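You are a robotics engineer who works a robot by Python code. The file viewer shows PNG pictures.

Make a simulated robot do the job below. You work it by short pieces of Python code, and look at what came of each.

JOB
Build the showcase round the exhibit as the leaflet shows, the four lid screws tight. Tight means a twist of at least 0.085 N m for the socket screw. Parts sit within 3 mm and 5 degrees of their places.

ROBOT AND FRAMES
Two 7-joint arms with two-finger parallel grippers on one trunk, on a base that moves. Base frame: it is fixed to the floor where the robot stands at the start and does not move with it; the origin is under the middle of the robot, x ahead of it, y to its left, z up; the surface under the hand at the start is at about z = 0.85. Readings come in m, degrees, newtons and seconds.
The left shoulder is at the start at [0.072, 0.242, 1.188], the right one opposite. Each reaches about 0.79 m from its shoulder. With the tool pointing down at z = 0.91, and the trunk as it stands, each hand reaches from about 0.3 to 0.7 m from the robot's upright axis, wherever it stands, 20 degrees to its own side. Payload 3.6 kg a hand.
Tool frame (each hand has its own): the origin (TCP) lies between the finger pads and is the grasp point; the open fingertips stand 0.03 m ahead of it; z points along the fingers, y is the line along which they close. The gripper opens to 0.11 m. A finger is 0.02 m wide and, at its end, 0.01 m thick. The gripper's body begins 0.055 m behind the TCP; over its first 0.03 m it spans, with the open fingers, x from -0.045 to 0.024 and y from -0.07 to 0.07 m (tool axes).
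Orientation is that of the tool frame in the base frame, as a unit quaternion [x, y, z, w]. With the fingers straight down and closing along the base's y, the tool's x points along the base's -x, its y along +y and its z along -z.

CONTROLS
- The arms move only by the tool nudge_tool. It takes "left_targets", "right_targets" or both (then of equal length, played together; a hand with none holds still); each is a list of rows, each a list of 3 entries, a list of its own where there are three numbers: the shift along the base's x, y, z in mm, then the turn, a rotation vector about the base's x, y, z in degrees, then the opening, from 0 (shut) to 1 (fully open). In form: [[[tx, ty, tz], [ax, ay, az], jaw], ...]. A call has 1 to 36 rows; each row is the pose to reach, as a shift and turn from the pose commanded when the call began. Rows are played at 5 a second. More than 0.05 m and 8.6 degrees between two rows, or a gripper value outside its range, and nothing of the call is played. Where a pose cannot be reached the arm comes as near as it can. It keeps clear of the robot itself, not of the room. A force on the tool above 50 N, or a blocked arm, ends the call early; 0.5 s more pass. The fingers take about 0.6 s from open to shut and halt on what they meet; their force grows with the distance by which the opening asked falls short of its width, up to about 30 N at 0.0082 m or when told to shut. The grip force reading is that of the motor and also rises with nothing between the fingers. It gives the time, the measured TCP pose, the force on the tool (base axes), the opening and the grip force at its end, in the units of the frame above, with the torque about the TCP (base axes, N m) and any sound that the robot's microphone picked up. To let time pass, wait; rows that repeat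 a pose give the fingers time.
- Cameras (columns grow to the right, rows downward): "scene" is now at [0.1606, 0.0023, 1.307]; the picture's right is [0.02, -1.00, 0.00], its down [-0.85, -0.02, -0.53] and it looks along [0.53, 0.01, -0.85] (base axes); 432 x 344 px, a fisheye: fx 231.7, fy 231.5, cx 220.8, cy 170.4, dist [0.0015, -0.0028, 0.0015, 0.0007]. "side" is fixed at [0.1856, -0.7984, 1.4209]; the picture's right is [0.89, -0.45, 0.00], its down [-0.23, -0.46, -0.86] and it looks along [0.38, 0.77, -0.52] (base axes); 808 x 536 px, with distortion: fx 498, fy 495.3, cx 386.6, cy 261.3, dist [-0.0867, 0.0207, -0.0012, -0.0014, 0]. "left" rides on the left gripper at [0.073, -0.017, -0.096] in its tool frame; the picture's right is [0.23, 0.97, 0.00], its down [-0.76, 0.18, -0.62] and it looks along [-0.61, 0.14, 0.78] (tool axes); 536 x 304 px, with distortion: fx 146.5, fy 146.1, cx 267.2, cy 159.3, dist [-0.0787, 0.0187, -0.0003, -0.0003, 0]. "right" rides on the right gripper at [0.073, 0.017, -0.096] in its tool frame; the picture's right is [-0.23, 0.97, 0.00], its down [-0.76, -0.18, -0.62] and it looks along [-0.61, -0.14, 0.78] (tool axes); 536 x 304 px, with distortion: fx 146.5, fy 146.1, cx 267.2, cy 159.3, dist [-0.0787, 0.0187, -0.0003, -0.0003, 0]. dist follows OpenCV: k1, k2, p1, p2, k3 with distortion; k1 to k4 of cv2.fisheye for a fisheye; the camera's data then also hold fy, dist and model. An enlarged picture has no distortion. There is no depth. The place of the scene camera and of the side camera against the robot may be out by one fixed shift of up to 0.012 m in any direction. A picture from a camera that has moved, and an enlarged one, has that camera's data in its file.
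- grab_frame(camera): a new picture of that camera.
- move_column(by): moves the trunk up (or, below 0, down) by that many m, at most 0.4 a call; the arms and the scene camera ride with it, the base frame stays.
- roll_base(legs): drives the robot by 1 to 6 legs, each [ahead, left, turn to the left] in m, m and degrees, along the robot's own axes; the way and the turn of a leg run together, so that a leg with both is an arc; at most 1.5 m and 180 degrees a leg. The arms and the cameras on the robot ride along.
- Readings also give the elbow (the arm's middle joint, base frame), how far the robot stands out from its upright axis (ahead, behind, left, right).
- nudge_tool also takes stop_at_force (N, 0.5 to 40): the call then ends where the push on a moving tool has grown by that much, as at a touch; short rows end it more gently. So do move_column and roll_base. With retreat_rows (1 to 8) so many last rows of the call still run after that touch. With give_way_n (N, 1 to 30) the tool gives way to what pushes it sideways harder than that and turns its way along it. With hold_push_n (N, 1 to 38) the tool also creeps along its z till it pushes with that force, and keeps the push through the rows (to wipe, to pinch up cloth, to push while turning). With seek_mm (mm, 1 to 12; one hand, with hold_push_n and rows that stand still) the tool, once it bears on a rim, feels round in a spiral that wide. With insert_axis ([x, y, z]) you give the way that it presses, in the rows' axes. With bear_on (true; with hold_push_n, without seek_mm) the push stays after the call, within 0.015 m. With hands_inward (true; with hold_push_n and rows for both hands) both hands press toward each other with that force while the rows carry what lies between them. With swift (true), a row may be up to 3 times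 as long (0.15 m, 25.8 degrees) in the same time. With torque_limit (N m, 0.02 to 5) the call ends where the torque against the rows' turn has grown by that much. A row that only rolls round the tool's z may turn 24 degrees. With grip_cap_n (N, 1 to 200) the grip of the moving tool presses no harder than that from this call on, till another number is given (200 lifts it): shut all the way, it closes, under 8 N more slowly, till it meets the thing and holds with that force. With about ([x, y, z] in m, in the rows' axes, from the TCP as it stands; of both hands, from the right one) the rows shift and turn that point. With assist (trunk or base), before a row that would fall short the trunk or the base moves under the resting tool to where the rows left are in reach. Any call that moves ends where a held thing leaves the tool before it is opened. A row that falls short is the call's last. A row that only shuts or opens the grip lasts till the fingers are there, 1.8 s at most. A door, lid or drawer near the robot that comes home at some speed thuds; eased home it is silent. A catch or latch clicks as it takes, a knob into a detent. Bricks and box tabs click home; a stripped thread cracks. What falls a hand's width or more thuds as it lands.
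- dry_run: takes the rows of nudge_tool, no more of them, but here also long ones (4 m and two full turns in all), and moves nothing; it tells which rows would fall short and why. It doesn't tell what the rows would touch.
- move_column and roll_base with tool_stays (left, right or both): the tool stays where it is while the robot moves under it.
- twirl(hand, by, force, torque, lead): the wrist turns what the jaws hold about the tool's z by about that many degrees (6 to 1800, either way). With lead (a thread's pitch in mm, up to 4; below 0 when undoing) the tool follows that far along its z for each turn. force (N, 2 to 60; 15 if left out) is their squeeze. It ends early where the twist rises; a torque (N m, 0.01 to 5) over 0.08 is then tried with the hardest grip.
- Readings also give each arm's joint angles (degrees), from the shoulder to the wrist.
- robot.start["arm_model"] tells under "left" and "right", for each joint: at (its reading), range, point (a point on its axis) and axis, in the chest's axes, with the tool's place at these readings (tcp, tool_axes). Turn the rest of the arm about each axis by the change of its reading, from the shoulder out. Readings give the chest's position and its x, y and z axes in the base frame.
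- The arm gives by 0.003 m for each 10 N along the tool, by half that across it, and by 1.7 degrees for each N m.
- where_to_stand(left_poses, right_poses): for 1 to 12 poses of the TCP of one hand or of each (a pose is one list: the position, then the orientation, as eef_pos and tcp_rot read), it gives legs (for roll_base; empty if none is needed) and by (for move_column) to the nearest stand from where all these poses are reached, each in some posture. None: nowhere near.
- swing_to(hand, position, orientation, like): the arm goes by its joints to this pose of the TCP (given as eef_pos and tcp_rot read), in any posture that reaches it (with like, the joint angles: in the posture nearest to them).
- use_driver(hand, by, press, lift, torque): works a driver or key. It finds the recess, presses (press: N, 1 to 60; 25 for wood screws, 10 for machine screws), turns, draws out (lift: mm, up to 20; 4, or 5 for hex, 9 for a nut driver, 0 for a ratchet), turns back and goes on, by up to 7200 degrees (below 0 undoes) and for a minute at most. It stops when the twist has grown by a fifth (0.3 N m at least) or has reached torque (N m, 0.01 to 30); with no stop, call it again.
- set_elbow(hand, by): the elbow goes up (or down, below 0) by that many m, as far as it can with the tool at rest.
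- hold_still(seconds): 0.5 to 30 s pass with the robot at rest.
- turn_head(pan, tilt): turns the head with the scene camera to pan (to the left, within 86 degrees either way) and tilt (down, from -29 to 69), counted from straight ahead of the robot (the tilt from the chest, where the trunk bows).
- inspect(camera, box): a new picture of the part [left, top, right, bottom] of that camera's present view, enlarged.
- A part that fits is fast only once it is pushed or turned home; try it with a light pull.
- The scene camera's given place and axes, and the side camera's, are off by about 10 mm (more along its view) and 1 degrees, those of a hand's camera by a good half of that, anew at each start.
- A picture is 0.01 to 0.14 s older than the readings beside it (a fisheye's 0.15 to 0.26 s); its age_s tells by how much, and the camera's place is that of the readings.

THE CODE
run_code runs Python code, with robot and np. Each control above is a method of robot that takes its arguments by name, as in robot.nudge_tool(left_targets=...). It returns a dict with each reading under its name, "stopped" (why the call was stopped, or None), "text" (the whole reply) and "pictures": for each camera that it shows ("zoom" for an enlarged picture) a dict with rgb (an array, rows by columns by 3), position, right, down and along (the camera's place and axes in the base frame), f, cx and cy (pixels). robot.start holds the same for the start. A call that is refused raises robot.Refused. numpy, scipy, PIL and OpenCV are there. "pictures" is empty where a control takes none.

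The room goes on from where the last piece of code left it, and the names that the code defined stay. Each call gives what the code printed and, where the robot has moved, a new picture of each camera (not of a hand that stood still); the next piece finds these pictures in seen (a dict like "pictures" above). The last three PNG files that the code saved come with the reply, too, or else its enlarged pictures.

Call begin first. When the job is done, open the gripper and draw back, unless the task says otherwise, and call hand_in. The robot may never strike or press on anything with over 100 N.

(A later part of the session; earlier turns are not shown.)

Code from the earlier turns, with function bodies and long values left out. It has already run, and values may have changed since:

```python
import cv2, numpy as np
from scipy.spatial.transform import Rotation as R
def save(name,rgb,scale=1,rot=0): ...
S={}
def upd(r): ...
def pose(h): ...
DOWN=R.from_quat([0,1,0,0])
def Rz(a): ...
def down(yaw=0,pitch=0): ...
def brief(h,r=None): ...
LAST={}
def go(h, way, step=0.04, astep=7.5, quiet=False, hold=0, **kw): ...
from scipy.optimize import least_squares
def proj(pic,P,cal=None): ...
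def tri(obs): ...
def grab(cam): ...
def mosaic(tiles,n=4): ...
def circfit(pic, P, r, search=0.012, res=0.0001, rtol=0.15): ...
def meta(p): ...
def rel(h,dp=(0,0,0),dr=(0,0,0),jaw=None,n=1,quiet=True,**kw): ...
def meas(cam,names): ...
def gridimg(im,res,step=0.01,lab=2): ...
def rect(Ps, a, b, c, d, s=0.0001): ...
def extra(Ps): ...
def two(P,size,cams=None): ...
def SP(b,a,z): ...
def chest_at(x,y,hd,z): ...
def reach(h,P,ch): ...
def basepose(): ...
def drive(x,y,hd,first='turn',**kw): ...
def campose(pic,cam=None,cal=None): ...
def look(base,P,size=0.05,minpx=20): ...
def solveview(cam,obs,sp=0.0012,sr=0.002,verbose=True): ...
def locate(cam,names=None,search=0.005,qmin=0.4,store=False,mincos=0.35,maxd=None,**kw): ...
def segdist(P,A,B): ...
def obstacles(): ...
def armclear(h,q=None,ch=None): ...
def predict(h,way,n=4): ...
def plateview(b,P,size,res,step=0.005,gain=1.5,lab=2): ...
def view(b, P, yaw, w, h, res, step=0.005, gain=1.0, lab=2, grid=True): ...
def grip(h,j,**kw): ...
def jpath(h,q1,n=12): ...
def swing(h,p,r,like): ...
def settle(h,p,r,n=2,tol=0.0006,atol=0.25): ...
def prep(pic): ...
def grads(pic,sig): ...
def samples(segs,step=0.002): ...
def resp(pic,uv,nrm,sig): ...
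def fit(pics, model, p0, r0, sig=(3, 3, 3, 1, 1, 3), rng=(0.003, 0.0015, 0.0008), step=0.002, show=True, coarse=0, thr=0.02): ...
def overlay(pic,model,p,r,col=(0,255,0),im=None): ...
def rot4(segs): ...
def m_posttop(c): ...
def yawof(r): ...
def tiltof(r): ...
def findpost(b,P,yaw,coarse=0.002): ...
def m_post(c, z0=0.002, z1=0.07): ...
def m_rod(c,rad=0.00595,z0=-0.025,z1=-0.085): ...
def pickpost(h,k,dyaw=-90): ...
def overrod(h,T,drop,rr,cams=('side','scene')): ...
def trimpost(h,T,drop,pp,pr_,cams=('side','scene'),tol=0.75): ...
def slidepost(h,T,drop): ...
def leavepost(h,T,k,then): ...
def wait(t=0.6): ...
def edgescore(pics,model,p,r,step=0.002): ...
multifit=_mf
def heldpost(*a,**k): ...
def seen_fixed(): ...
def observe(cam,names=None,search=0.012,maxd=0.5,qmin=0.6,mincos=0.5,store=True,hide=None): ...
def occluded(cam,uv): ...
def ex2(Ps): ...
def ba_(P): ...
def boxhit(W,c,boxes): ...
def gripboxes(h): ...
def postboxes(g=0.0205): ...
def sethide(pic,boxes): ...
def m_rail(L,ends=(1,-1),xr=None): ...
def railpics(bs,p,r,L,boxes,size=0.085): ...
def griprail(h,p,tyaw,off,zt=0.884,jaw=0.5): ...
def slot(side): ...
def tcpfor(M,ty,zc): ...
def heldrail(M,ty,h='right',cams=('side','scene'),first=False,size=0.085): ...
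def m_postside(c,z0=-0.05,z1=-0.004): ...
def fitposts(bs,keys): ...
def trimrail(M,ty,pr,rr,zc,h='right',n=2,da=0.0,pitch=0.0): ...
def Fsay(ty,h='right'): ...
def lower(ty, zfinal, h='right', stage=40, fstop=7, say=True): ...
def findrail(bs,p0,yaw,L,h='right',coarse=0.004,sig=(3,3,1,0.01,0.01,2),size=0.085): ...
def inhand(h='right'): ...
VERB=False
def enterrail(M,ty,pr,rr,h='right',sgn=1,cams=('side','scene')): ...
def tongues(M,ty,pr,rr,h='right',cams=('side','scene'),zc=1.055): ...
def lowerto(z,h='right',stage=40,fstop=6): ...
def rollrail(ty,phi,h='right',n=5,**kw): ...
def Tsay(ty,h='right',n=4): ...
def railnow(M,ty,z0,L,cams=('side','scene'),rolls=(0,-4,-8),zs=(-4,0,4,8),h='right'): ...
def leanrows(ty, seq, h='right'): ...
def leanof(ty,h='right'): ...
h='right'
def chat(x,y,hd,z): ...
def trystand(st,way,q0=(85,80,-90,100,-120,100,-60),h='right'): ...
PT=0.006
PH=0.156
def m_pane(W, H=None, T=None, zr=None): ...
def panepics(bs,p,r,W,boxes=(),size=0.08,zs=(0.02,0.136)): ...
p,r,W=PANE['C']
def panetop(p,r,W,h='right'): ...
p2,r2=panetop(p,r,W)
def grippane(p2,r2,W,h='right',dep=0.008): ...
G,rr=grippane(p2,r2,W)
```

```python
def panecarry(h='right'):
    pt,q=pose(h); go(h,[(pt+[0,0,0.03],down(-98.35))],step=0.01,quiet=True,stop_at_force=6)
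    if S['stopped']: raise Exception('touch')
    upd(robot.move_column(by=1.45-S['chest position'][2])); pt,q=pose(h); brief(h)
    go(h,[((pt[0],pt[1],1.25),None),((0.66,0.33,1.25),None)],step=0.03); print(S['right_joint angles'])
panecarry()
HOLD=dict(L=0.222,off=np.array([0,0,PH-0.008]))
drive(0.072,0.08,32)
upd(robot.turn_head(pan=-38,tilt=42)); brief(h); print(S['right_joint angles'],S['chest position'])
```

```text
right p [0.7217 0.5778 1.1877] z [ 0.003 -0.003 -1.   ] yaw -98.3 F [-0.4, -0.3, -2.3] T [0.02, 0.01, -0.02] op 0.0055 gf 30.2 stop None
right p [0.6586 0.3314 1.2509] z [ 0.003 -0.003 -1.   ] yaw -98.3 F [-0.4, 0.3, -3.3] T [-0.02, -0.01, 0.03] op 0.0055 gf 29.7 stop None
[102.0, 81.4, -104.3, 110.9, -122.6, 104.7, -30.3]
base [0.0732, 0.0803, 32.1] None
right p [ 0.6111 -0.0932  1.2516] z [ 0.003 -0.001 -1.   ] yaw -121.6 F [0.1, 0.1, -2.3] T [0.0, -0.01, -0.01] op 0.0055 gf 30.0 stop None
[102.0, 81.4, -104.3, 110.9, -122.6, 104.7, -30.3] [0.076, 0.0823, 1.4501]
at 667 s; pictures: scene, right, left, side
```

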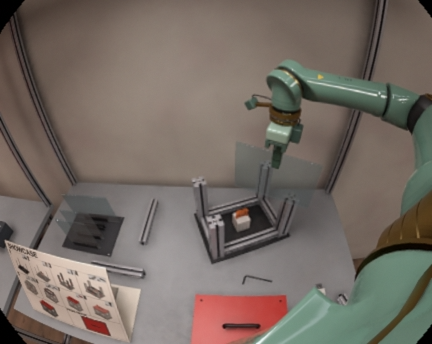

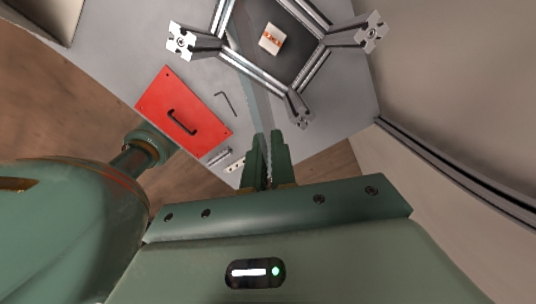

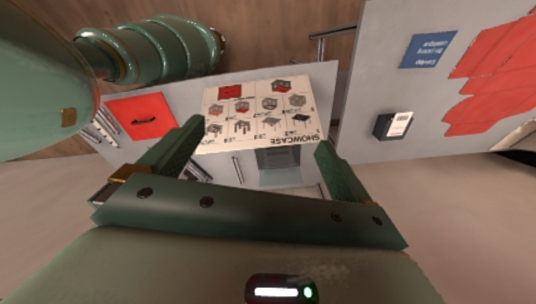

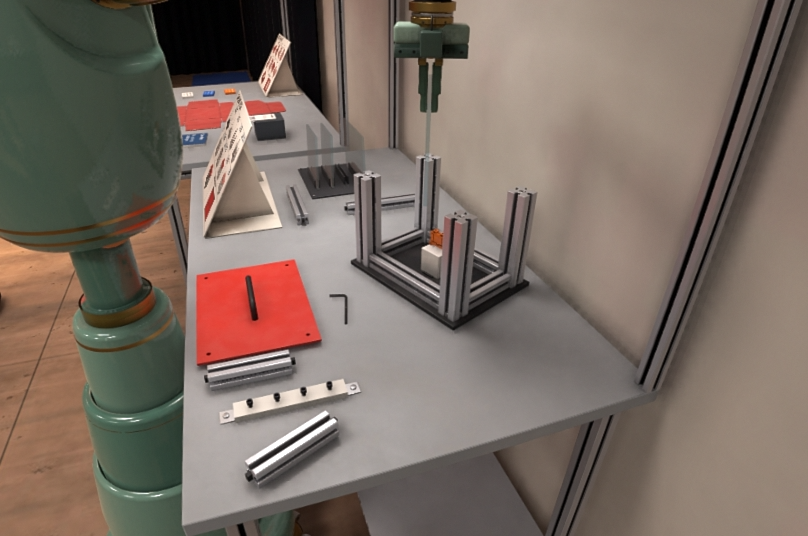

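```python
M,ty=slot('far'); T,rr=tcpfor(M,ty,1.072)
predict(h,[(T,rr),(T-[0,0,0.1],rr),(T-[0,0,0.19],rr)])
def heldpane(M,ty,h='right',cams=('side','scene'),wide=False,zs=(0.02,0.12)):
    wait(0.5); W=HOLD['L']; p,q=pose(h); p0=p+q.apply(HOLD['off']); r0=q*DOWN.inv()*HOLD.get('rot',Rz(0))
    bs=[grab(c) if c=='side' else locate(c,qmin=0.45,sr=0.004,sp=0.002,verbose=VERB,mincos=0.3) for c in cams]
    pics=panepics(bs,p0,r0,W,gripboxes(h)+postboxes(),zs=zs); mdl=m_pane(W)
    k=2.5 if wide else 1.5
    st=[r0.apply(np.array(d)/1000) for d in[(0,0,0),(k,0,0),(-k,0,0),(0,k,0),(0,-k,0)]+([(0,0,k),(0,0,-k)] if wide else [])]
    pr,rr=multifit(pics,mdl,p0,r0,st,sig=(3,3,3,0.7,0.7,0.5),rng=(0.002,0.001,0.0007),thr=0.004)
    F=Rz(ty); e=F.inv().apply(pr-M)*1000; ea_=np.degrees((F.inv()*rr).as_rotvec())
    c=[F.inv().apply(pr+rr.apply([s*W/2,0,0])-M)[1]*1000 for s in(1,-1)]
    print('along %.2f across %.2f (ends %.2f %.2f) z %.1f | roll %.2f pitch %.2f yaw %.2f | vs read'%(e[0],e[1],*c,pr[2]*1000,*ea_),np.round(r0.inv().apply(pr-p0)*1000,1),np.round((r0.inv()*rr).as_rotvec(degrees=True),2),LAST['fitq'])
    LAST['pics']=pics
    return pr,rr
go(h,[(T+[0,0,0.03],rr),(T,rr)],step=0.025); print(S['right_joint angles'])
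pr,rr=heldpane(M,ty,wide=True)
save('m',mosaic([cv2.resize(i,(380,380)) for i in LAST['ims']],4))
```

```text
[ 0.766 -0.013  1.22 ] [  94.   48. -105.   57. -110.   96.  -93.] err 0.0000 ('wrist', 'FR', 0.223)
[ 0.766 -0.013  1.12 ] [  81.   43. -104.   48. -105.   83.  -92.] err 0.0000 ('wrist', 'FR', 0.137)
[ 0.766 -0.013  1.03 ] [  68.   30.  -99.   21.  -99.   76. -103.] err 0.0000 ('wrist', 'FR', 0.074)
right p [ 0.7654 -0.014   1.2194] z [-0.004 -0.002 -1.   ] yaw -76.4 F [0.5, 0.2, -2.8] T [0.02, 0.01, -0.01] op 0.0055 gf 30.0 stop None
[93.2, 48.6, -104.4, 57.4, -110.8, 96.4, -93.1]
along 0.67 across -2.66 (ends -3.81 -1.50) z 1070.9 | roll -0.26 pitch -0.07 yaw -0.60 | vs read [ 0.9 -0.4 -0.5] [-0.01 -0.02 -0.54] [0.26, 0.4, 0.52, 0.78, 0.62, 0.57, 0.71, 0.67]
at 670 s; pictures: scene, right, side, m.png
```

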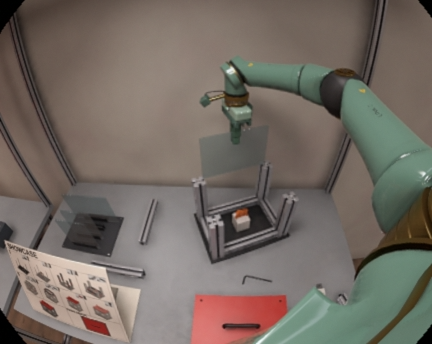

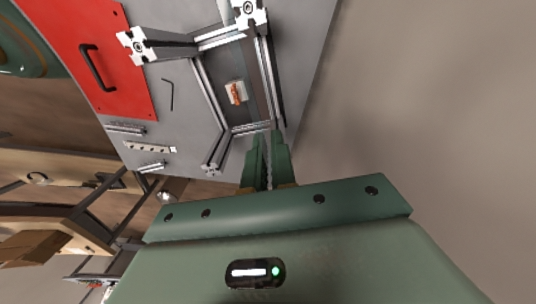

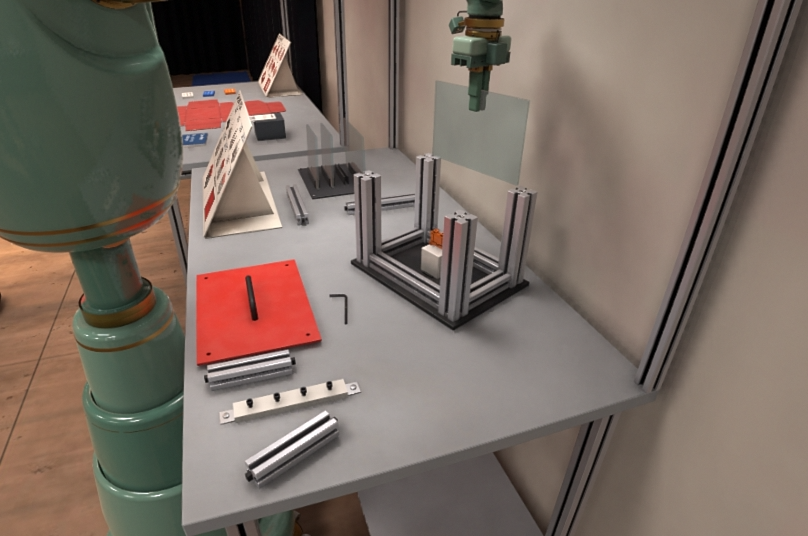

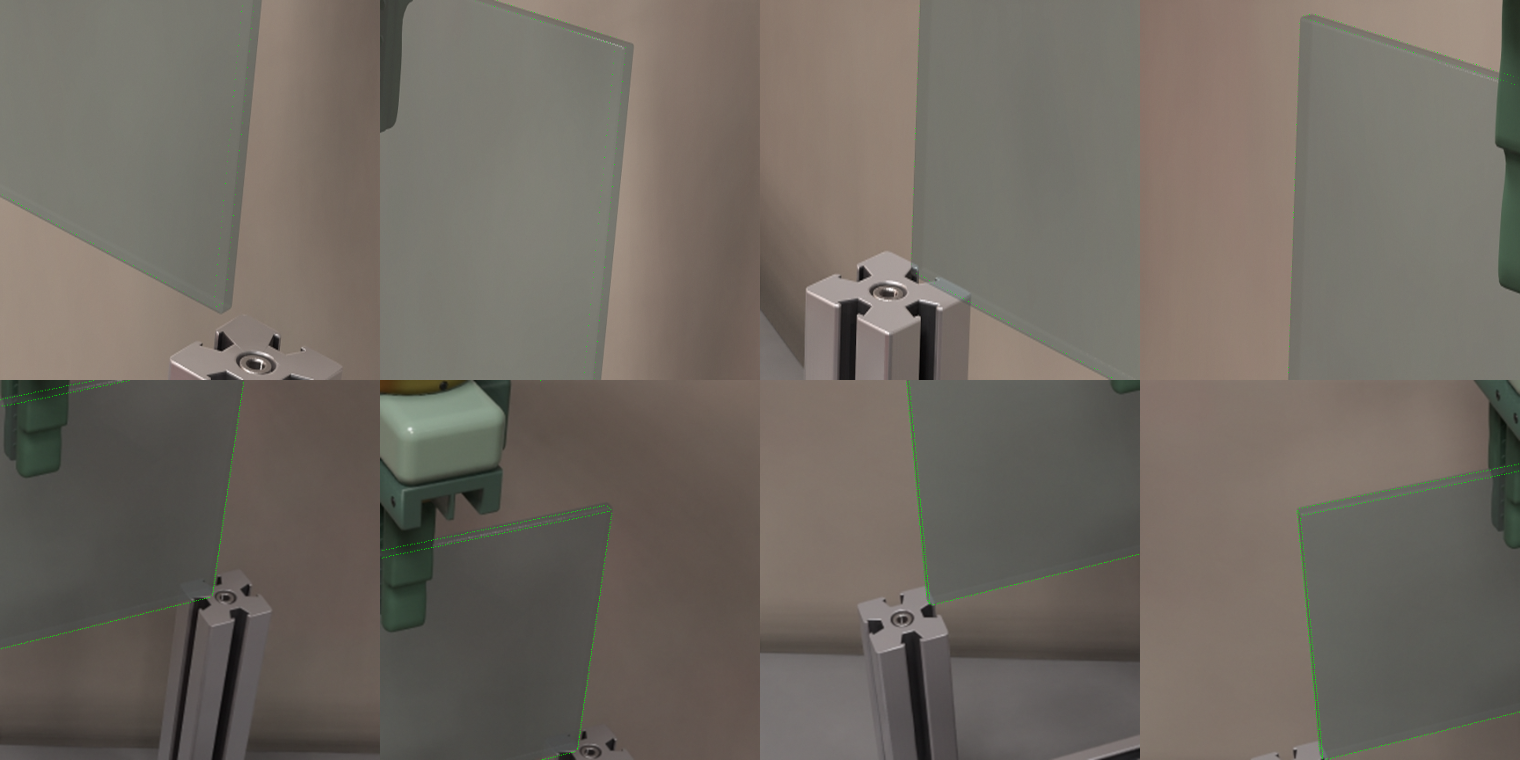

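```python
def m_pane(W,H=None,T=None,zr=None,sil=True):
    def model(c):
        Hh=H or PH; Tt=T or PT
        lo,hi=np.array([-W/2,-Tt/2,0]),np.array([W/2,Tt/2,Hh]); segs=[]
        vis=lambda ax,s:(c[ax]>hi[ax]) if s>0 else (c[ax]<lo[ax])
        for ax in range(3):
            u,w=[i for i in range(3) if i!=ax]
            for su in(1,-1):
                for sw in(1,-1):
                    if not(vis(u,su) or vis(w,sw)): continue
                    if sil and zr is None and vis(u,su) and vis(w,sw): continue
                    A=np.zeros(3);B=np.zeros(3); A[ax]=lo[ax]+0.0008; B[ax]=hi[ax]-0.0008
                    for X in(A,B): X[u]=hi[u] if su>0 else lo[u]; X[w]=hi[w] if sw>0 else lo[w]
                    if zr is not None:
                        if ax==2: A[2]=max(A[2],zr[0]); B[2]=min(B[2],zr[1])
                        elif not(zr[0]<=A[2]<=zr[1]): continue
                    for _ in range(4 if ax==1 else 1): segs.append((A,B))
        return segs
    return model
pics=LAST['pics']; p,q=pose(h); p0=p+q.apply(HOLD['off']); r0=q*DOWN.inv(); F=Rz(ty)
for W in(0.221,0.222,0.223,0.224):
  for Hh in(0.156,0.157):
    pr,rr=fit(pics,m_pane(W,Hh),p0,r0,sig=(3,3,3,0.7,0.7,0.5),rng=(0.004,0.002,0.001,0.0007),thr=0.015,show=False)
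    print(W,Hh,np.round(F.inv().apply(pr-M)*1000,2),np.round((F.inv()*rr).as_rotvec(degrees=True),2),LAST['fitq'],edgescore(pics,m_pane(W,Hh),pr,rr))
```

```text
0.221 0.156 [ 0.15 -2.24 10.06] [-0.45 -0.15 -0.31] [0.38, 0.6, 0.44, 0.55, 0.42, 0.32, 0.84, 0.85] [0.23, 0.33, 0.43, 0.64, 0.38, 0.4, 0.81, 0.84]
0.221 0.157 [ 0.59 -1.61  8.97] [ 0.59 -0.23 -1.12] [0.67, 0.39, 0.08, 0.8, 0.46, 0.54, 0.68, 0.57] [0.58, 0.43, 0.26, 0.79, 0.58, 0.61, 0.82, 0.73]
0.222 0.156 [ 0.51 -2.61  9.72] [-0.19 -0.03 -0.66] [0.61, 1.0, 0.88, 1.0, 0.49, 0.53, 0.83, 0.66] [0.38, 0.67, 0.54, 0.92, 0.6, 0.57, 0.81, 0.79]
0.222 0.157 [ 0.77 -1.65  8.81] [ 0.28 -0.12 -0.68] [0.57, 0.92, 0.56, 0.97, 0.51, 0.54, 0.83, 0.66] [0.56, 0.66, 0.48, 0.89, 0.61, 0.58, 0.81, 0.76]
0.223 0.156 [ 1.11 -1.69  9.38] [-0.48  0.08 -0.05] [0.91, 1.0, 0.79, 0.64, 0.68, 0.41, 0.92, 0.82] [0.49, 0.99, 0.58, 0.69, 0.67, 0.68, 0.82, 0.84]
0.223 0.157 [ 1.41 -0.79  8.3 ] [-0.24 -0.01 -0.35] [1.0, 1.0, 0.59, 0.45, 0.59, 0.53, 0.93, 0.98] [0.97, 1.0, 0.52, 0.49, 0.67, 0.7, 0.82, 0.85]
0.224 0.156 [ 1.43 -1.29  9.14] [-0.62  0.17  0.18] [0.62, 0.42, 0.56, 0.55, 0.92, 0.83, 0.97, 0.98] [0.32, 0.48, 0.6, 0.61, 0.69, 0.73, 0.82, 0.86]
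0.224 0.157 [ 1.44 -0.76  8.59] [-0.12  0.1   0.2 ] [0.05, 0.23, 0.97, 0.82, 0.95, 0.91, 0.89, 0.85] [0.33, 0.31, 0.75, 0.77, 0.69, 0.74, 0.81, 0.84]
at 670 s; pictures: none, as the robot has not moved
```

```python
def lineobs(pics,model,p,r,rg=0.003,step=0.0015,minn=10,thr=0.01):
    out=[]
    for ip,pic in enumerate(pics):
        c=r.inv().apply(campose(pic)[0]-p); Hh,Ww=pic['rgb'].shape[:2]; pc_,Rc=campose(pic)
        for A,B in model(c):
            n_=int(np.linalg.norm(B-A)/step)
            if n_<minn: continue
            P=A+np.linspace(0,1,n_)[:,None]*(B-A); Wd=p+r.apply(P); uv=proj(pic,Wd); t=proj(pic,Wd+r.apply((B-A)/np.linalg.norm(B-A))*0.001)-uv
            t/=np.linalg.norm(t,axis=1,keepdims=True); n=np.stack([-t[:,1],t[:,0]],1); k=pic['f']/((Wd-pc_)@Rc[:,2])
            ok=(uv[:,0]>12)&(uv[:,0]<Ww-12)&(uv[:,1]>12)&(uv[:,1]<Hh-12)
            if 'hide' in pic: ok&=~pic['hide'](Wd)
            idx=np.where(ok)[0]
            for ch in np.array_split(idx,max(1,len(idx)//minn)):
                if len(ch)<minn: continue
                ds=np.linspace(-rg,rg,int(rg/0.00005)*2+1); off=ds[None,:]*k[ch,None]
                G=np.median(resp(pic,uv[ch,None,:]+off[...,None]*n[ch,None,:],np.broadcast_to(n[ch,None,:],off.shape+(2,)),1.5),0); i=G.argmax()
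                if G[i]<thr or i in(0,len(ds)-1): continue
                w=G>=G[i]*0.7; lo=i;hi=i
                while lo>0 and w[lo-1]: lo-=1
                while hi<len(ds)-1 and w[hi+1]: hi+=1
                d=np.average(ds[lo:hi+1],weights=G[lo:hi+1]-G[i]*0.69); m=ch[len(ch)//2]
                out.append(dict(ip=ip,pic=pic,P=P[m],E=uv[m]+d*k[m]*n[m],n=n[m],k=k[m],g=G[i],d=d))
    return out
W,Hh,Tt=0.223,0.1565,0.006
pr,rr=fit(pics,m_pane(W,Hh),p0,r0,sig=(3,3,3,0.7,0.7,0.5),rng=(0.004,0.002,0.001,0.0007),thr=0.015,show=False)
ob=lineobs(pics,m_pane(W,Hh),pr,rr,rg=0.002)
def f(x):
    r=rr*R.from_rotvec(x[3:6]); p=pr+x[:3]; sc=np.array([1+x[6]/W,1+x[7]/Tt,1+x[8]/Hh])
    return np.array([((proj(o['pic'],p+r.apply(o['P']*sc))-o['E'])@o['n'])/o['k']*1000 for o in ob])
so=least_squares(f,np.zeros(9),x_scale=0.001,loss='soft_l1',f_scale=0.1); x=so.x
print('dims',np.round((np.array([W,Tt,Hh])+x[6:])*1000,2),'pos',np.round(F.inv().apply(pr+x[:3]-M)*1000,2),np.round((F.inv()*rr*R.from_rotvec(x[3:6])).as_rotvec(degrees=True),2))
for o,e in zip(ob,so.fun): print(o['ip'],np.round(o['P']*1000).astype(int),'g %.3f d %.2f res %.2f'%(o['g'],o['d']*1000,e))
```

```text
dims [222.85   7.26 155.85] pos [ 1.1  -1.12  9.46] [-0.16  0.04 -0.16]
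0 [32 -3  0] g 0.115 d 0.43 res -0.77
0 [50 -3  0] g 0.115 d 0.42 res -0.76
0 [68 -3  0] g 0.114 d 0.40 res -0.75
0 [86 -3  0] g 0.110 d 0.38 res -0.73
0 [103  -3   0] g 0.102 d 0.37 res -0.73
0 [112   3   8] g 0.123 d 0.07 res 0.17
0 [112   3  25] g 0.119 d 0.06 res 0.15
0 [112   3  42] g 0.124 d 0.04 res 0.14
0 [112   3  59] g 0.123 d 0.02 res 0.13
1 [ 74   3 156] g 0.133 d 0.02 res -0.06
1 [ 89   3 156] g 0.121 d 0.02 res -0.06
1 [105   3 156] g 0.120 d 0.01 res -0.05
1 [112   3  93] g 0.129 d 0.07 res 0.01
1 [112   3 112] g 0.131 d 0.06 res -0.00
1 [112   3 130] g 0.130 d 0.04 res -0.01
1 [112   3 148] g 0.124 d 0.02 res -0.03
2 [-103   -3    0] g 0.114 d 0.45 res -0.77
2 [-86  -3   0] g 0.097 d 0.42 res -0.74
2 [-70  -3   0] g 0.103 d 0.40 res -0.73
2 [-53  -3   0] g 0.101 d 0.38 res -0.70
2 [-36  -3   0] g 0.105 d 0.34 res -0.67
2 [-112   -3   10] g 0.099 d -0.61 res 0.13
2 [-112   -3   30] g 0.108 d -0.64 res 0.11
2 [-112   -3   49] g 0.104 d -0.67 res 0.10
3 [-103    3  156] g 0.109 d 0.11 res -0.14
3 [-86   3 156] g 0.118 d 0.11 res -0.14
3 [-71   3 156] g 0.118 d 0.11 res -0.14
3 [-56   3 156] g 0.124 d 0.10 res -0.13
3 [-41   3 156] g 0.125 d 0.09 res -0.12
3 [-112   -3   87] g 0.103 d -0.72 res 0.07
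3 [-112   -3  104] g 0.102 d -0.75 res 0.07
3 [-112   -3  119] g 0.098 d -0.77 res 0.05
3 [-112   -3  134] g 0.096 d -0.80 res 0.04
3 [-112   -3  150] g 0.098 d -0.81 res 0.02
4 [-3 -3  0] g 0.038 d -0.19 res 0.12
4 [14 -3  0] g 0.030 d -0.29 res 0.21
4 [29 -3  0] g 0.034 d -0.28 res 0.20
4 [44 -3  0] g 0.040 d -0.26 res 0.18
4 [59 -3  0] g 0.039 d -0.35 res 0.27
4 [74 -3  0] g 0.030 d -0.42 res 0.33
4 [89 -3  0] g 0.030 d -0.54 res 0.44
4 [105  -3   0] g 0.155 d 0.30 res -0.40
4 [112  -3  10] g 0.068 d 0.38 res -0.32
4 [112  -3  27] g 0.079 d 0.11 res -0.02
4 [112  -3  43] g 0.082 d 0.12 res -0.00
4 [112  -3  60] g 0.080 d 0.14 res 0.02
4 [112  -3  77] g 0.082 d 0.19 res -0.01
4 [112  -3  93] g 0.079 d 0.23 res -0.02
4 [112  -3 110] g 0.079 d 0.26 res -0.02
4 [112  -3 127] g 0.082 d 0.28 res -0.01
5 [ 68   3 156] g 0.065 d -0.42 res 0.29
5 [ 86   3 156] g 0.065 d -0.46 res 0.32
5 [103   3 156] g 0.063 d -0.49 res 0.34
5 [112  -3   8] g 0.065 d 1.33 res -1.27
5 [112  -3  25] g 0.079 d 0.09 res 0.00
5 [112  -3  42] g 0.079 d 0.11 res 0.01
5 [112  -3  59] g 0.078 d 0.14 res 0.01
5 [112  -3  74] g 0.081 d 0.18 res -0.00
5 [112  -3  89] g 0.077 d 0.22 res -0.02
5 [112  -3 104] g 0.082 d 0.25 res -0.02
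5 [112  -3 119] g 0.081 d 0.28 res -0.02
5 [112  -3 134] g 0.075 d 0.29 res -0.00
5 [112  -3 150] g 0.073 d 0.31 res 0.00
6 [-103   -3    0] g 0.061 d -0.12 res 0.08
6 [-86  -3   0] g 0.063 d -0.09 res 0.05
6 [-70  -3   0] g 0.060 d -0.13 res 0.08
6 [-53  -3   0] g 0.060 d -0.15 res 0.09
6 [-36  -3   0] g 0.046 d -0.19 res 0.13
6 [-20  -3   0] g 0.040 d -0.19 res 0.13
6 [-3 -3  0] g 0.037 d -0.20 res 0.13
6 [-112    3   10] g 0.119 d -0.21 res -0.02
6 [-112    3   27] g 0.117 d -0.23 res 0.01
6 [-112    3   43] g 0.111 d -0.20 res -0.01
6 [-112    3   60] g 0.119 d -0.20 res 0.00
6 [-112    3   77] g 0.118 d -0.19 res 0.00
6 [-112    3   93] g 0.119 d -0.17 res -0.01
6 [-112    3  110] g 0.118 d -0.14 res -0.02
6 [-112    3  127] g 0.116 d -0.14 res -0.01
7 [-103    3  156] g 0.084 d -0.14 res 0.05
7 [-86   3 156] g 0.084 d -0.17 res 0.07
7 [-70   3 156] g 0.088 d -0.18 res 0.07
7 [-53   3 156] g 0.087 d -0.21 res 0.11
7 [-36   3 156] g 0.083 d -0.24 res 0.13
7 [-21   3 156] g 0.066 d -0.25 res 0.14
7 [-79  -3   0] g 0.064 d -0.07 res 0.02
7 [-62  -3   0] g 0.064 d -0.10 res 0.05
7 [-45  -3   0] g 0.056 d -0.16 res 0.10
7 [-29  -3   0] g 0.045 d -0.16 res 0.10
7 [-12  -3   0] g 0.040 d -0.19 res 0.12
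7 [-112    3   11] g 0.117 d -0.20 res -0.03
7 [-112    3   28] g 0.116 d -0.19 res -0.03
7 [-112    3   43] g 0.113 d -0.19 res -0.02
7 [-112    3   59] g 0.118 d -0.17 res -0.03
7 [-112    3   74] g 0.119 d -0.16 res -0.03
7 [-112    3   89] g 0.118 d -0.14 res -0.04
7 [-112    3  104] g 0.120 d -0.13 res -0.04
7 [-112    3  119] g 0.117 d -0.13 res -0.02
7 [-112    3  134] g 0.115 d -0.12 res -0.03
7 [-112    3  150] g 0.115 d -0.11 res -0.02
at 670 s; pictures: none, as the robot has not moved
```

```python
def linefit(pics,model,p0,r0,sig=(3,3,3,0.7,0.7,0.5),rgs=(0.003,0.0015),thr=0.01,minn=10,step=0.0015,fs=0.3):
    p,r=np.array(p0,float),r0; sg=np.r_[np.array(sig[:3])/1000,np.radians(sig[3:])]+1e-7; x=np.zeros(6)
    PZ=lambda x:(p0+r0.apply(x[:3]),r0*R.from_rotvec(x[3:]))
    for rg in rgs:
        ob=lineobs(pics,model,*PZ(x),rg=rg,thr=thr,minn=minn,step=step)
        def f(x):
            p,r=PZ(x); e=np.array([((proj(o['pic'],p+r.apply(o['P']))-o['E'])@o['n'])/o['k']*1000 for o in ob]); LAST['e']=e
            return np.r_[np.sign(e)*np.sqrt(np.log1p((e/fs)**2)),x/sg]
        x=least_squares(f,x,x_scale=np.r_[[0.001]*3,[0.01]*3]).x; f(x)
    LAST['fitq']='n %d rms %.2f in %.2f'%(len(ob),np.sqrt(np.median(LAST['e']**2)),(np.abs(LAST['e'])<0.6).mean()); p,r=PZ(x)
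    LAST['ims']=[overlay(z,model,p,r) for z in pics]; return p,r
def heldpane(M,ty,h='right',cams=('side','scene'),zs=(0.02,0.12)):
    wait(0.5); W=HOLD['L']; p,q=pose(h); p0=p+q.apply(HOLD['off']); r0=q*DOWN.inv()*HOLD.get('rot',Rz(0))
    bs=[grab(c) if c=='side' else locate(c,qmin=0.45,sr=0.004,sp=0.002,verbose=VERB,mincos=0.3) for c in cams]
    pics=panepics(bs,p0,r0,W,gripboxes(h)+postboxes(),zs=zs); mdl=m_pane(W,0.1562,0.0066)
    pr,rr=linefit(pics,mdl,p0,r0,rgs=(0.004,0.002,0.0012))
    F=Rz(ty); e=F.inv().apply(pr-M)*1000; ea_=np.degrees((F.inv()*rr).as_rotvec())
    c=[F.inv().apply(pr+rr.apply([s*W/2,0,0])-M)[1]*1000 for s in(1,-1)]; LAST['ends']=c
    print('along %.2f across %.2f (ends %.2f %.2f) z %.1f | roll %.2f pitch %.2f yaw %.2f | vs read'%(e[0],e[1],*c,pr[2]*1000,*ea_),np.round(r0.inv().apply(pr-p0)*1000,1),np.round((r0.inv()*rr).as_rotvec(degrees=True),2),LAST['fitq'])
    LAST['pics']=pics
    return pr,rr
HOLD['L']=0.223
pr,rr=heldpane(M,ty)
trimrail(M,ty,pr,rr,1.0655); pr,rr=heldpane(M,ty)
bh=grab('right'); E=pr-rr.apply([0.1115,0,0])
save('m',mosaic([cv2.resize(i,(500,500)) for i in [look(bh,E,0.05)['rgb']]+[LAST['pics'][i]['rgb'] for i in(0,2,4,6)]],3))
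```

```text
along 0.96 across -1.17 (ends -1.34 -1.00) z 1070.1 | roll -0.27 pitch 0.03 yaw -0.09 | vs read [ 1.1  1.1 -1.2] [-0.02  0.09 -0.03] n 103 rms 0.07 in 1.00
along 0.06 across 0.16 (ends 0.96 -0.65) z 1065.9 | roll 0.20 pitch -0.12 yaw 0.41 | vs read [ 1.3  0.6 -0.2] [-0.12 -0.08  0.06] n 103 rms 0.06 in 0.97
at 672 s; pictures: scene, right, side, m.png
```

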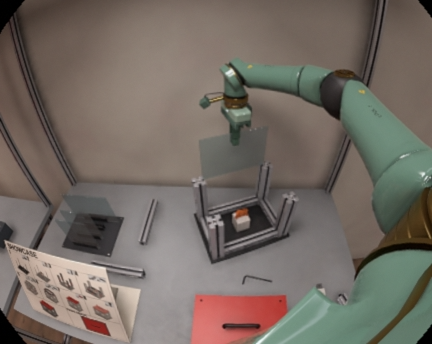

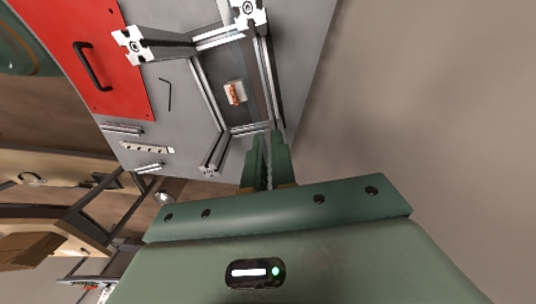

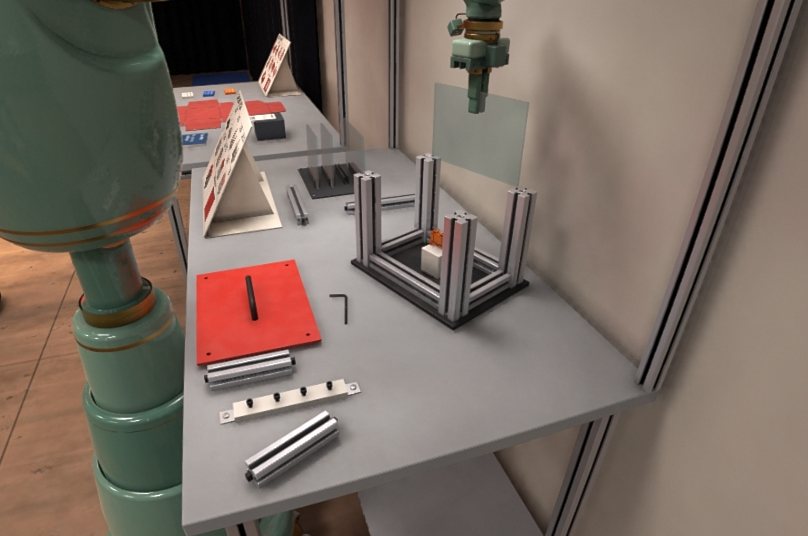

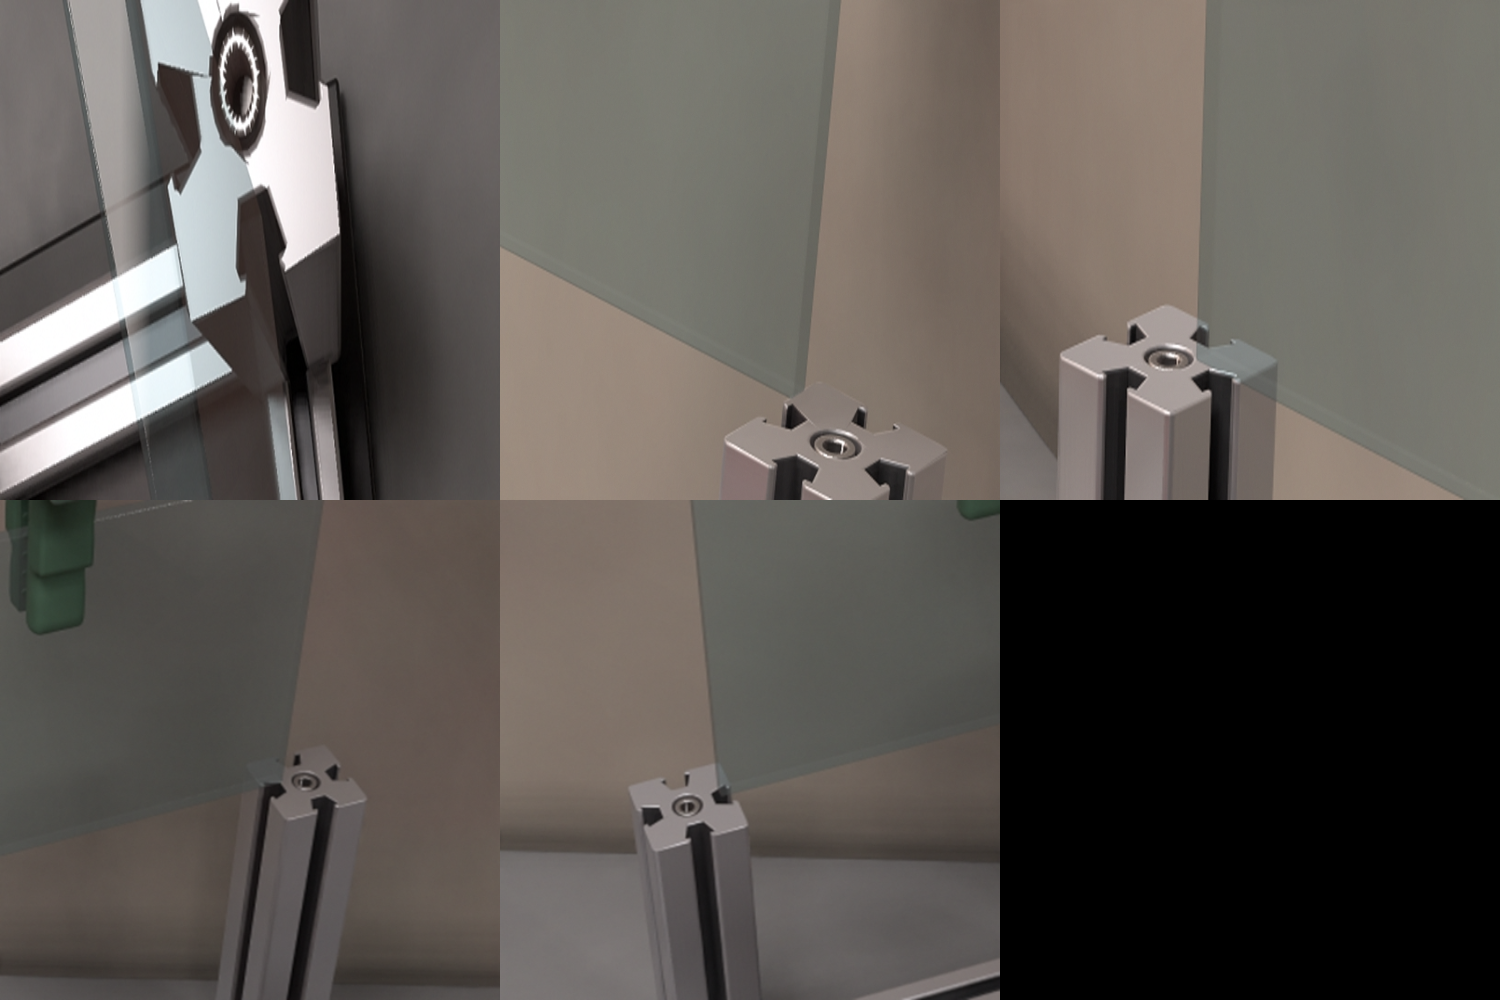

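```python
def enterpane(M,ty,pr,rr,h='right',**kw):
    for i in range(4):
        if max(np.abs(LAST['ends']))<0.65 and pr[2]<1.068 and abs(Rz(ty).inv().apply(pr-M)[0])<0.001: break
        trimrail(M,ty,pr,rr,1.0655); pr,rr=heldpane(M,ty,**kw)
    rel(h,(0,0,(1.048-pr[2])*1000),n=14,stop_at_force=3); st=S['stopped']; Fsay(ty,h); pr,rr=heldpane(M,ty,**kw); print(st)
    return pr[2]<1.056,pr,rr
ok,pr,rr=enterpane(M,ty,pr,rr); print(ok)
save('m',mosaic([cv2.resize(i,(500,500)) for i in [LAST['pics'][i]['rgb'] for i in(0,2,4,6)]],2))
```

```text
along -0.42 across -0.11 (ends -0.26 0.04) z 1065.4 | roll 0.14 pitch -0.12 yaw -0.08 | vs read [ 1.1  0.7 -0.3] [-0.09 -0.01 -0.18] n 104 rms 0.07 in 0.98
F along/across/up [ 0.15 -0.05 -2.71] T [-0.02 -0.05  0.03]
along -0.21 across 0.07 (ends -0.12 0.27) z 1048.5 | roll 0.19 pitch -0.13 yaw -0.10 | vs read [ 2.2 -0.   0.1] [ 0.01 -0.28 -0.04] n 94 rms 0.08 in 1.00
None
True
at 677 s; pictures: scene, right, side, m.png
```

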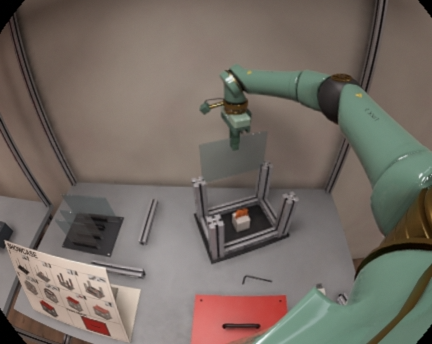

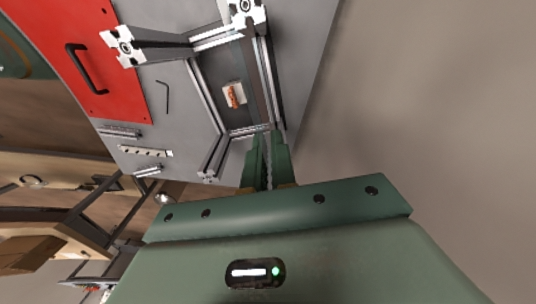

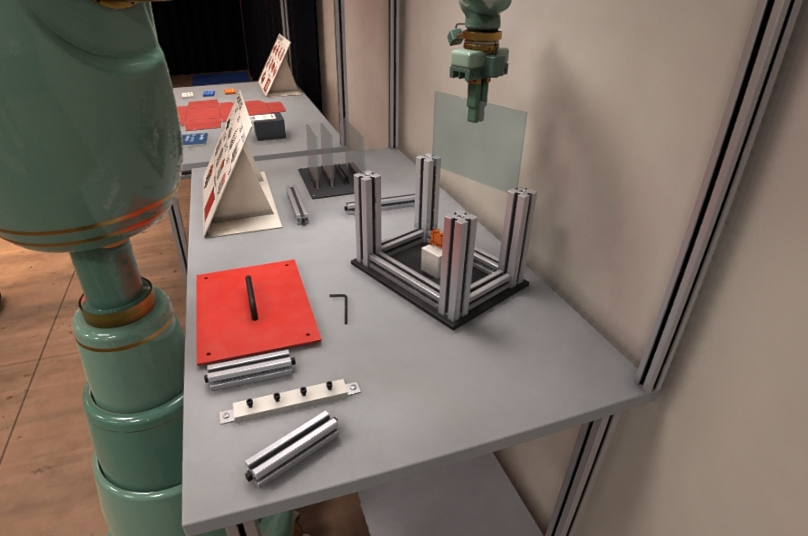

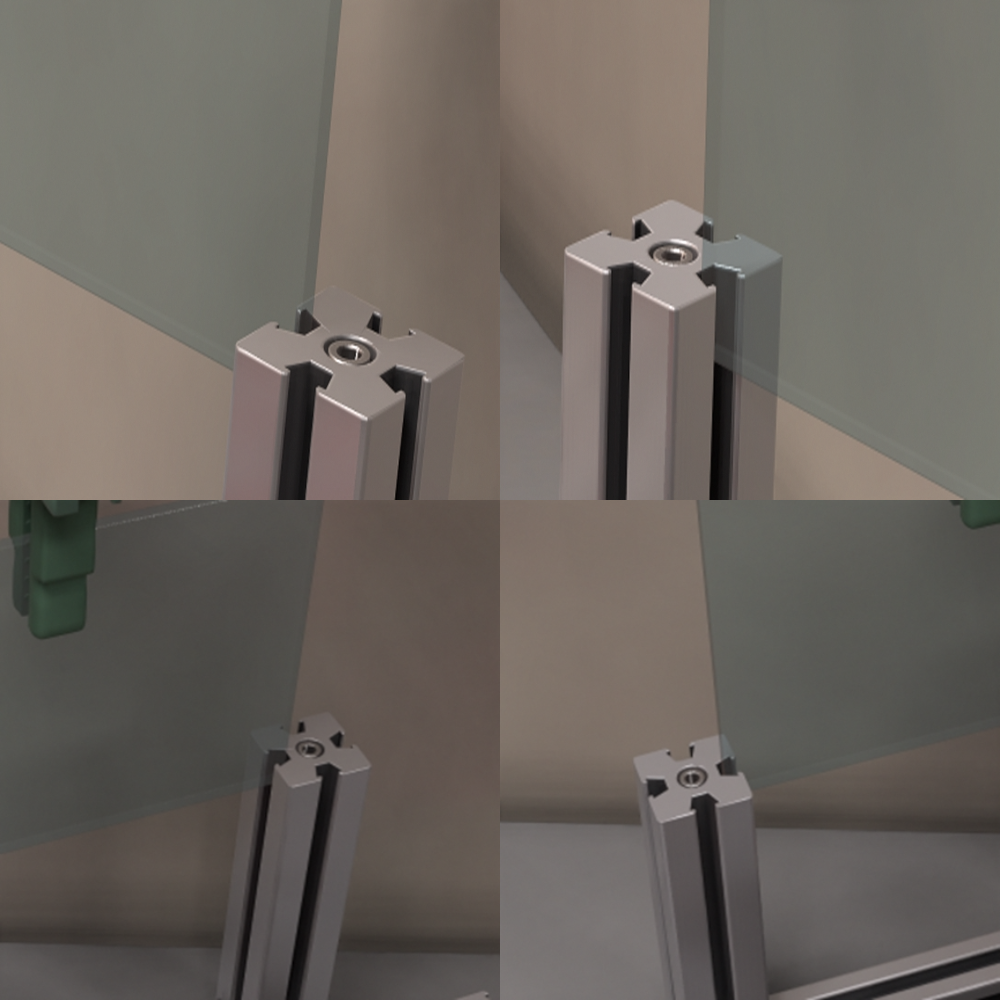

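```python
z0=pose(h)[0][2]-pr[2]
ok=lowerto(z0+0.897,fstop=5); print(ok); Fsay(ty)
pr,rr=heldpane(M,ty); print(S['right_joint angles'],S['chest position'])
save('m',mosaic([cv2.resize(i,(380,380)) for i in LAST['ims']],4))
```

```text
z 1.1575 F before [ 0.1 -0.1 -2.2] [85.2, 46.7, -102.6, 54.2, -109.2, 88.2, -90.5] 
z 1.1169 F before [ 0.3  0.2 -2.3] [79.9, 43.9, -101.3, 48.9, -107.5, 83.6, -91.1] 
z 1.0769 F before [-0.2 -0.2 -2.4] [74.6, 40.2, -99.9, 41.8, -105.5, 79.3, -92.9] 
z 1.0455 F before [ 0.2 -0.2 -2.3] [70.5, 35.9, -98.5, 33.4, -103.4, 76.6, -96.2] 
True
F along/across/up [-0.06  2.13 -2.25] T [-0.01  0.   -0.07]
along -1.91 across -6.17 (ends -7.73 -4.61) z 897.8 | roll -1.57 pitch -0.83 yaw -0.81 | vs read [-0.1 -4.8  0.3] [-1.75 -0.98 -0.75] n 51 rms 0.03 in 1.00
[70.5, 35.9, -98.5, 33.4, -103.4, 76.6, -96.2] [0.0765, 0.0825, 1.4501]
at 693 s; pictures: scene, right, side, m.png
```

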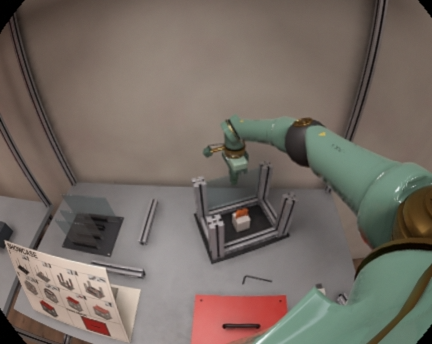

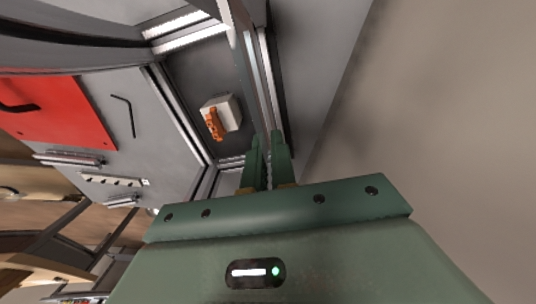

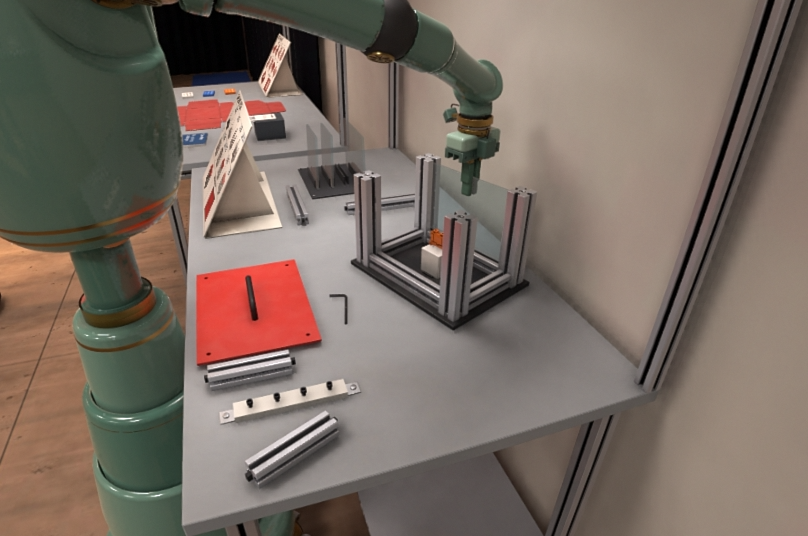

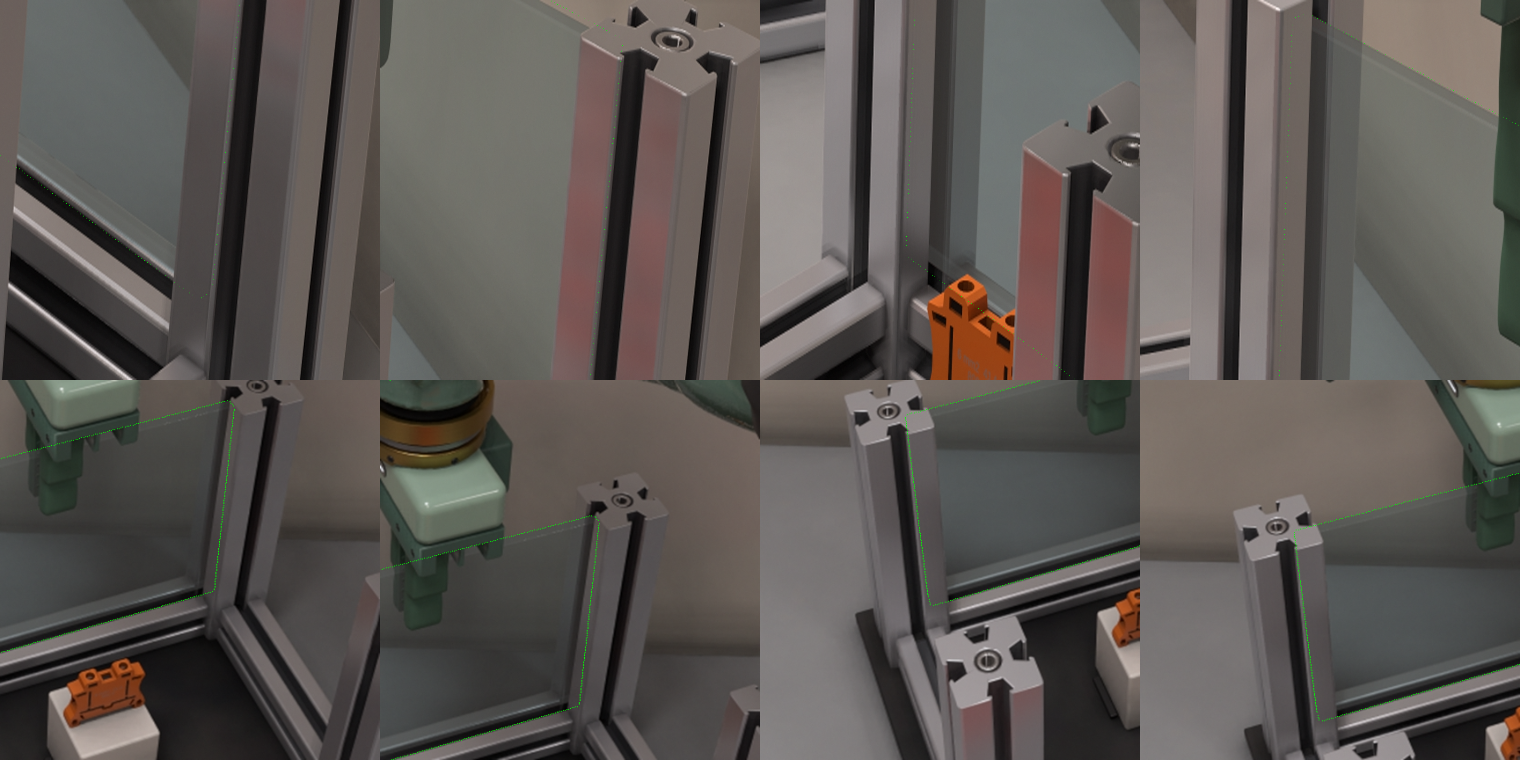

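```python
def seatpane(ty,z0,h='right'):
    uy=Rz(ty).apply([0,1,0])
    f=Fsay(ty)
    if abs(f[1])>0.8: rel(h,uy*np.sign(f[1])*1.1,n=2); Fsay(ty)
    rel(h,(0,0,(z0+0.877-pose(h)[0][2])*1000),n=16,stop_at_force=5); st=S['stopped']; Fsay(ty); zb=pose(h)[0][2]-z0
    print('bottom at %.4f'%zb,bool(st)); return zb
zb=seatpane(ty,z0)
```

```text
F along/across/up [-0.18  2.26 -2.24] T [-0.02  0.01 -0.06]
F along/across/up [-0.11 -0.18 -2.71] T [-0.   -0.05  0.  ]
F along/across/up [-0.1   0.13 -1.64] T [ 0.04  0.05 -0.05]
bottom at 0.8838 True
at 699 s; pictures: scene, right, side
```

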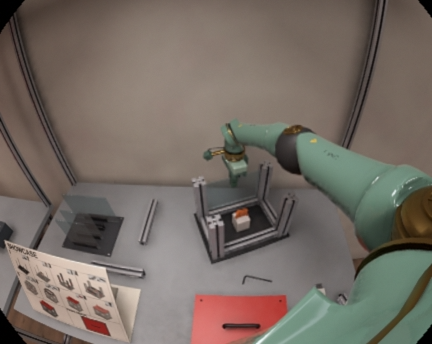

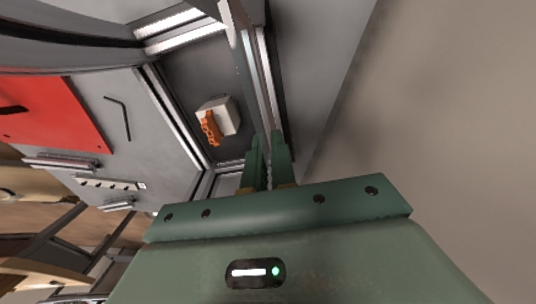

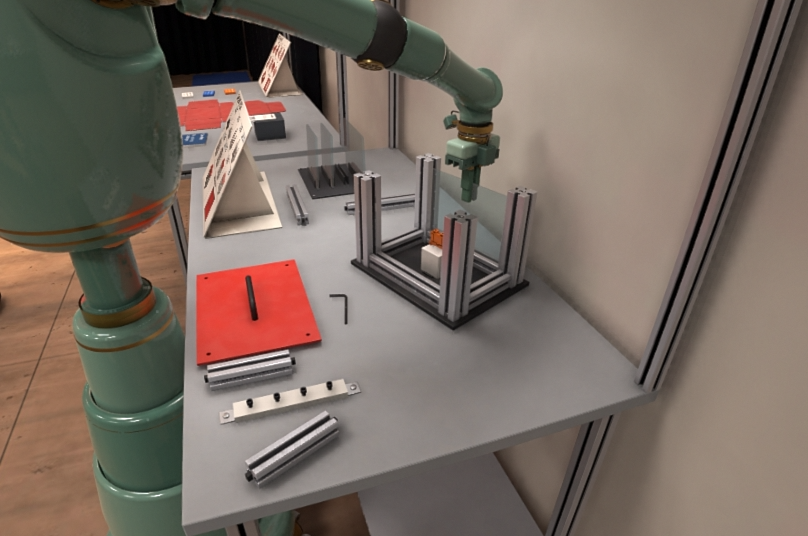

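```python
def releasepane(h='right'):
    grip(h,0.18); wait(0.5); rel(h,(0,0,50),n=6,stop_at_force=4); print(S['stopped']); rel(h,(0,0,110),n=4); wait(0.5)
def m_top(W):
    def model(c):
        s=-np.sign(c[1]); return [(np.array([-W/2+0.015,s*0.0031,PH]),np.array([W/2-0.015,s*0.0031,PH]))]
    return model
def panenow(side,W,zb=0.883,cams=('side','scene')):
    M,ty=slot(side); p0=np.r_[M[:2],zb]; r0=Rz(ty)
    bs=[grab(c) if c=='side' else locate(c,qmin=0.45,sr=0.004,sp=0.002,verbose=False,mincos=0.3) for c in cams]
    pics=[sethide(look(b,p0+r0.apply([e*W/4,0,PH]),W*0.45),gripboxes('right')+postboxes()) for b in bs for e in(1,-1)]
    p,r=linefit(pics,m_top(W),p0,r0,sig=(0.01,1.0,3,0.001,0.5,0.4),rgs=(0.0025,0.0012),minn=8)
    t=p+r.apply([0,0,PH]); print(side,'top z %.1f across %.2f'%(t[2]*1000,r0.inv().apply(t-M)[1]*1000),np.round((r0.inv()*r).as_rotvec(degrees=True),2),LAST['fitq']); return t,r
releasepane(); panenow('far',0.223)
save('m',mosaic([cv2.resize(i,(500,500)) for i in LAST['ims']],2))
```

```text
right p [ 0.7664 -0.012   1.0312] z [ 0.001  0.004 -1.   ] yaw -76.4 F [1.6, 0.1, -0.1] T [0.02, 0.03, 0.03] op 0.0199 gf 0.1 stop None
None
far top z 1038.6 across 1.29 [-0.   -0.02 -0.05] n 46 rms 0.02 in 1.00
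at 705 s; pictures: scene, right, side, m.png
```

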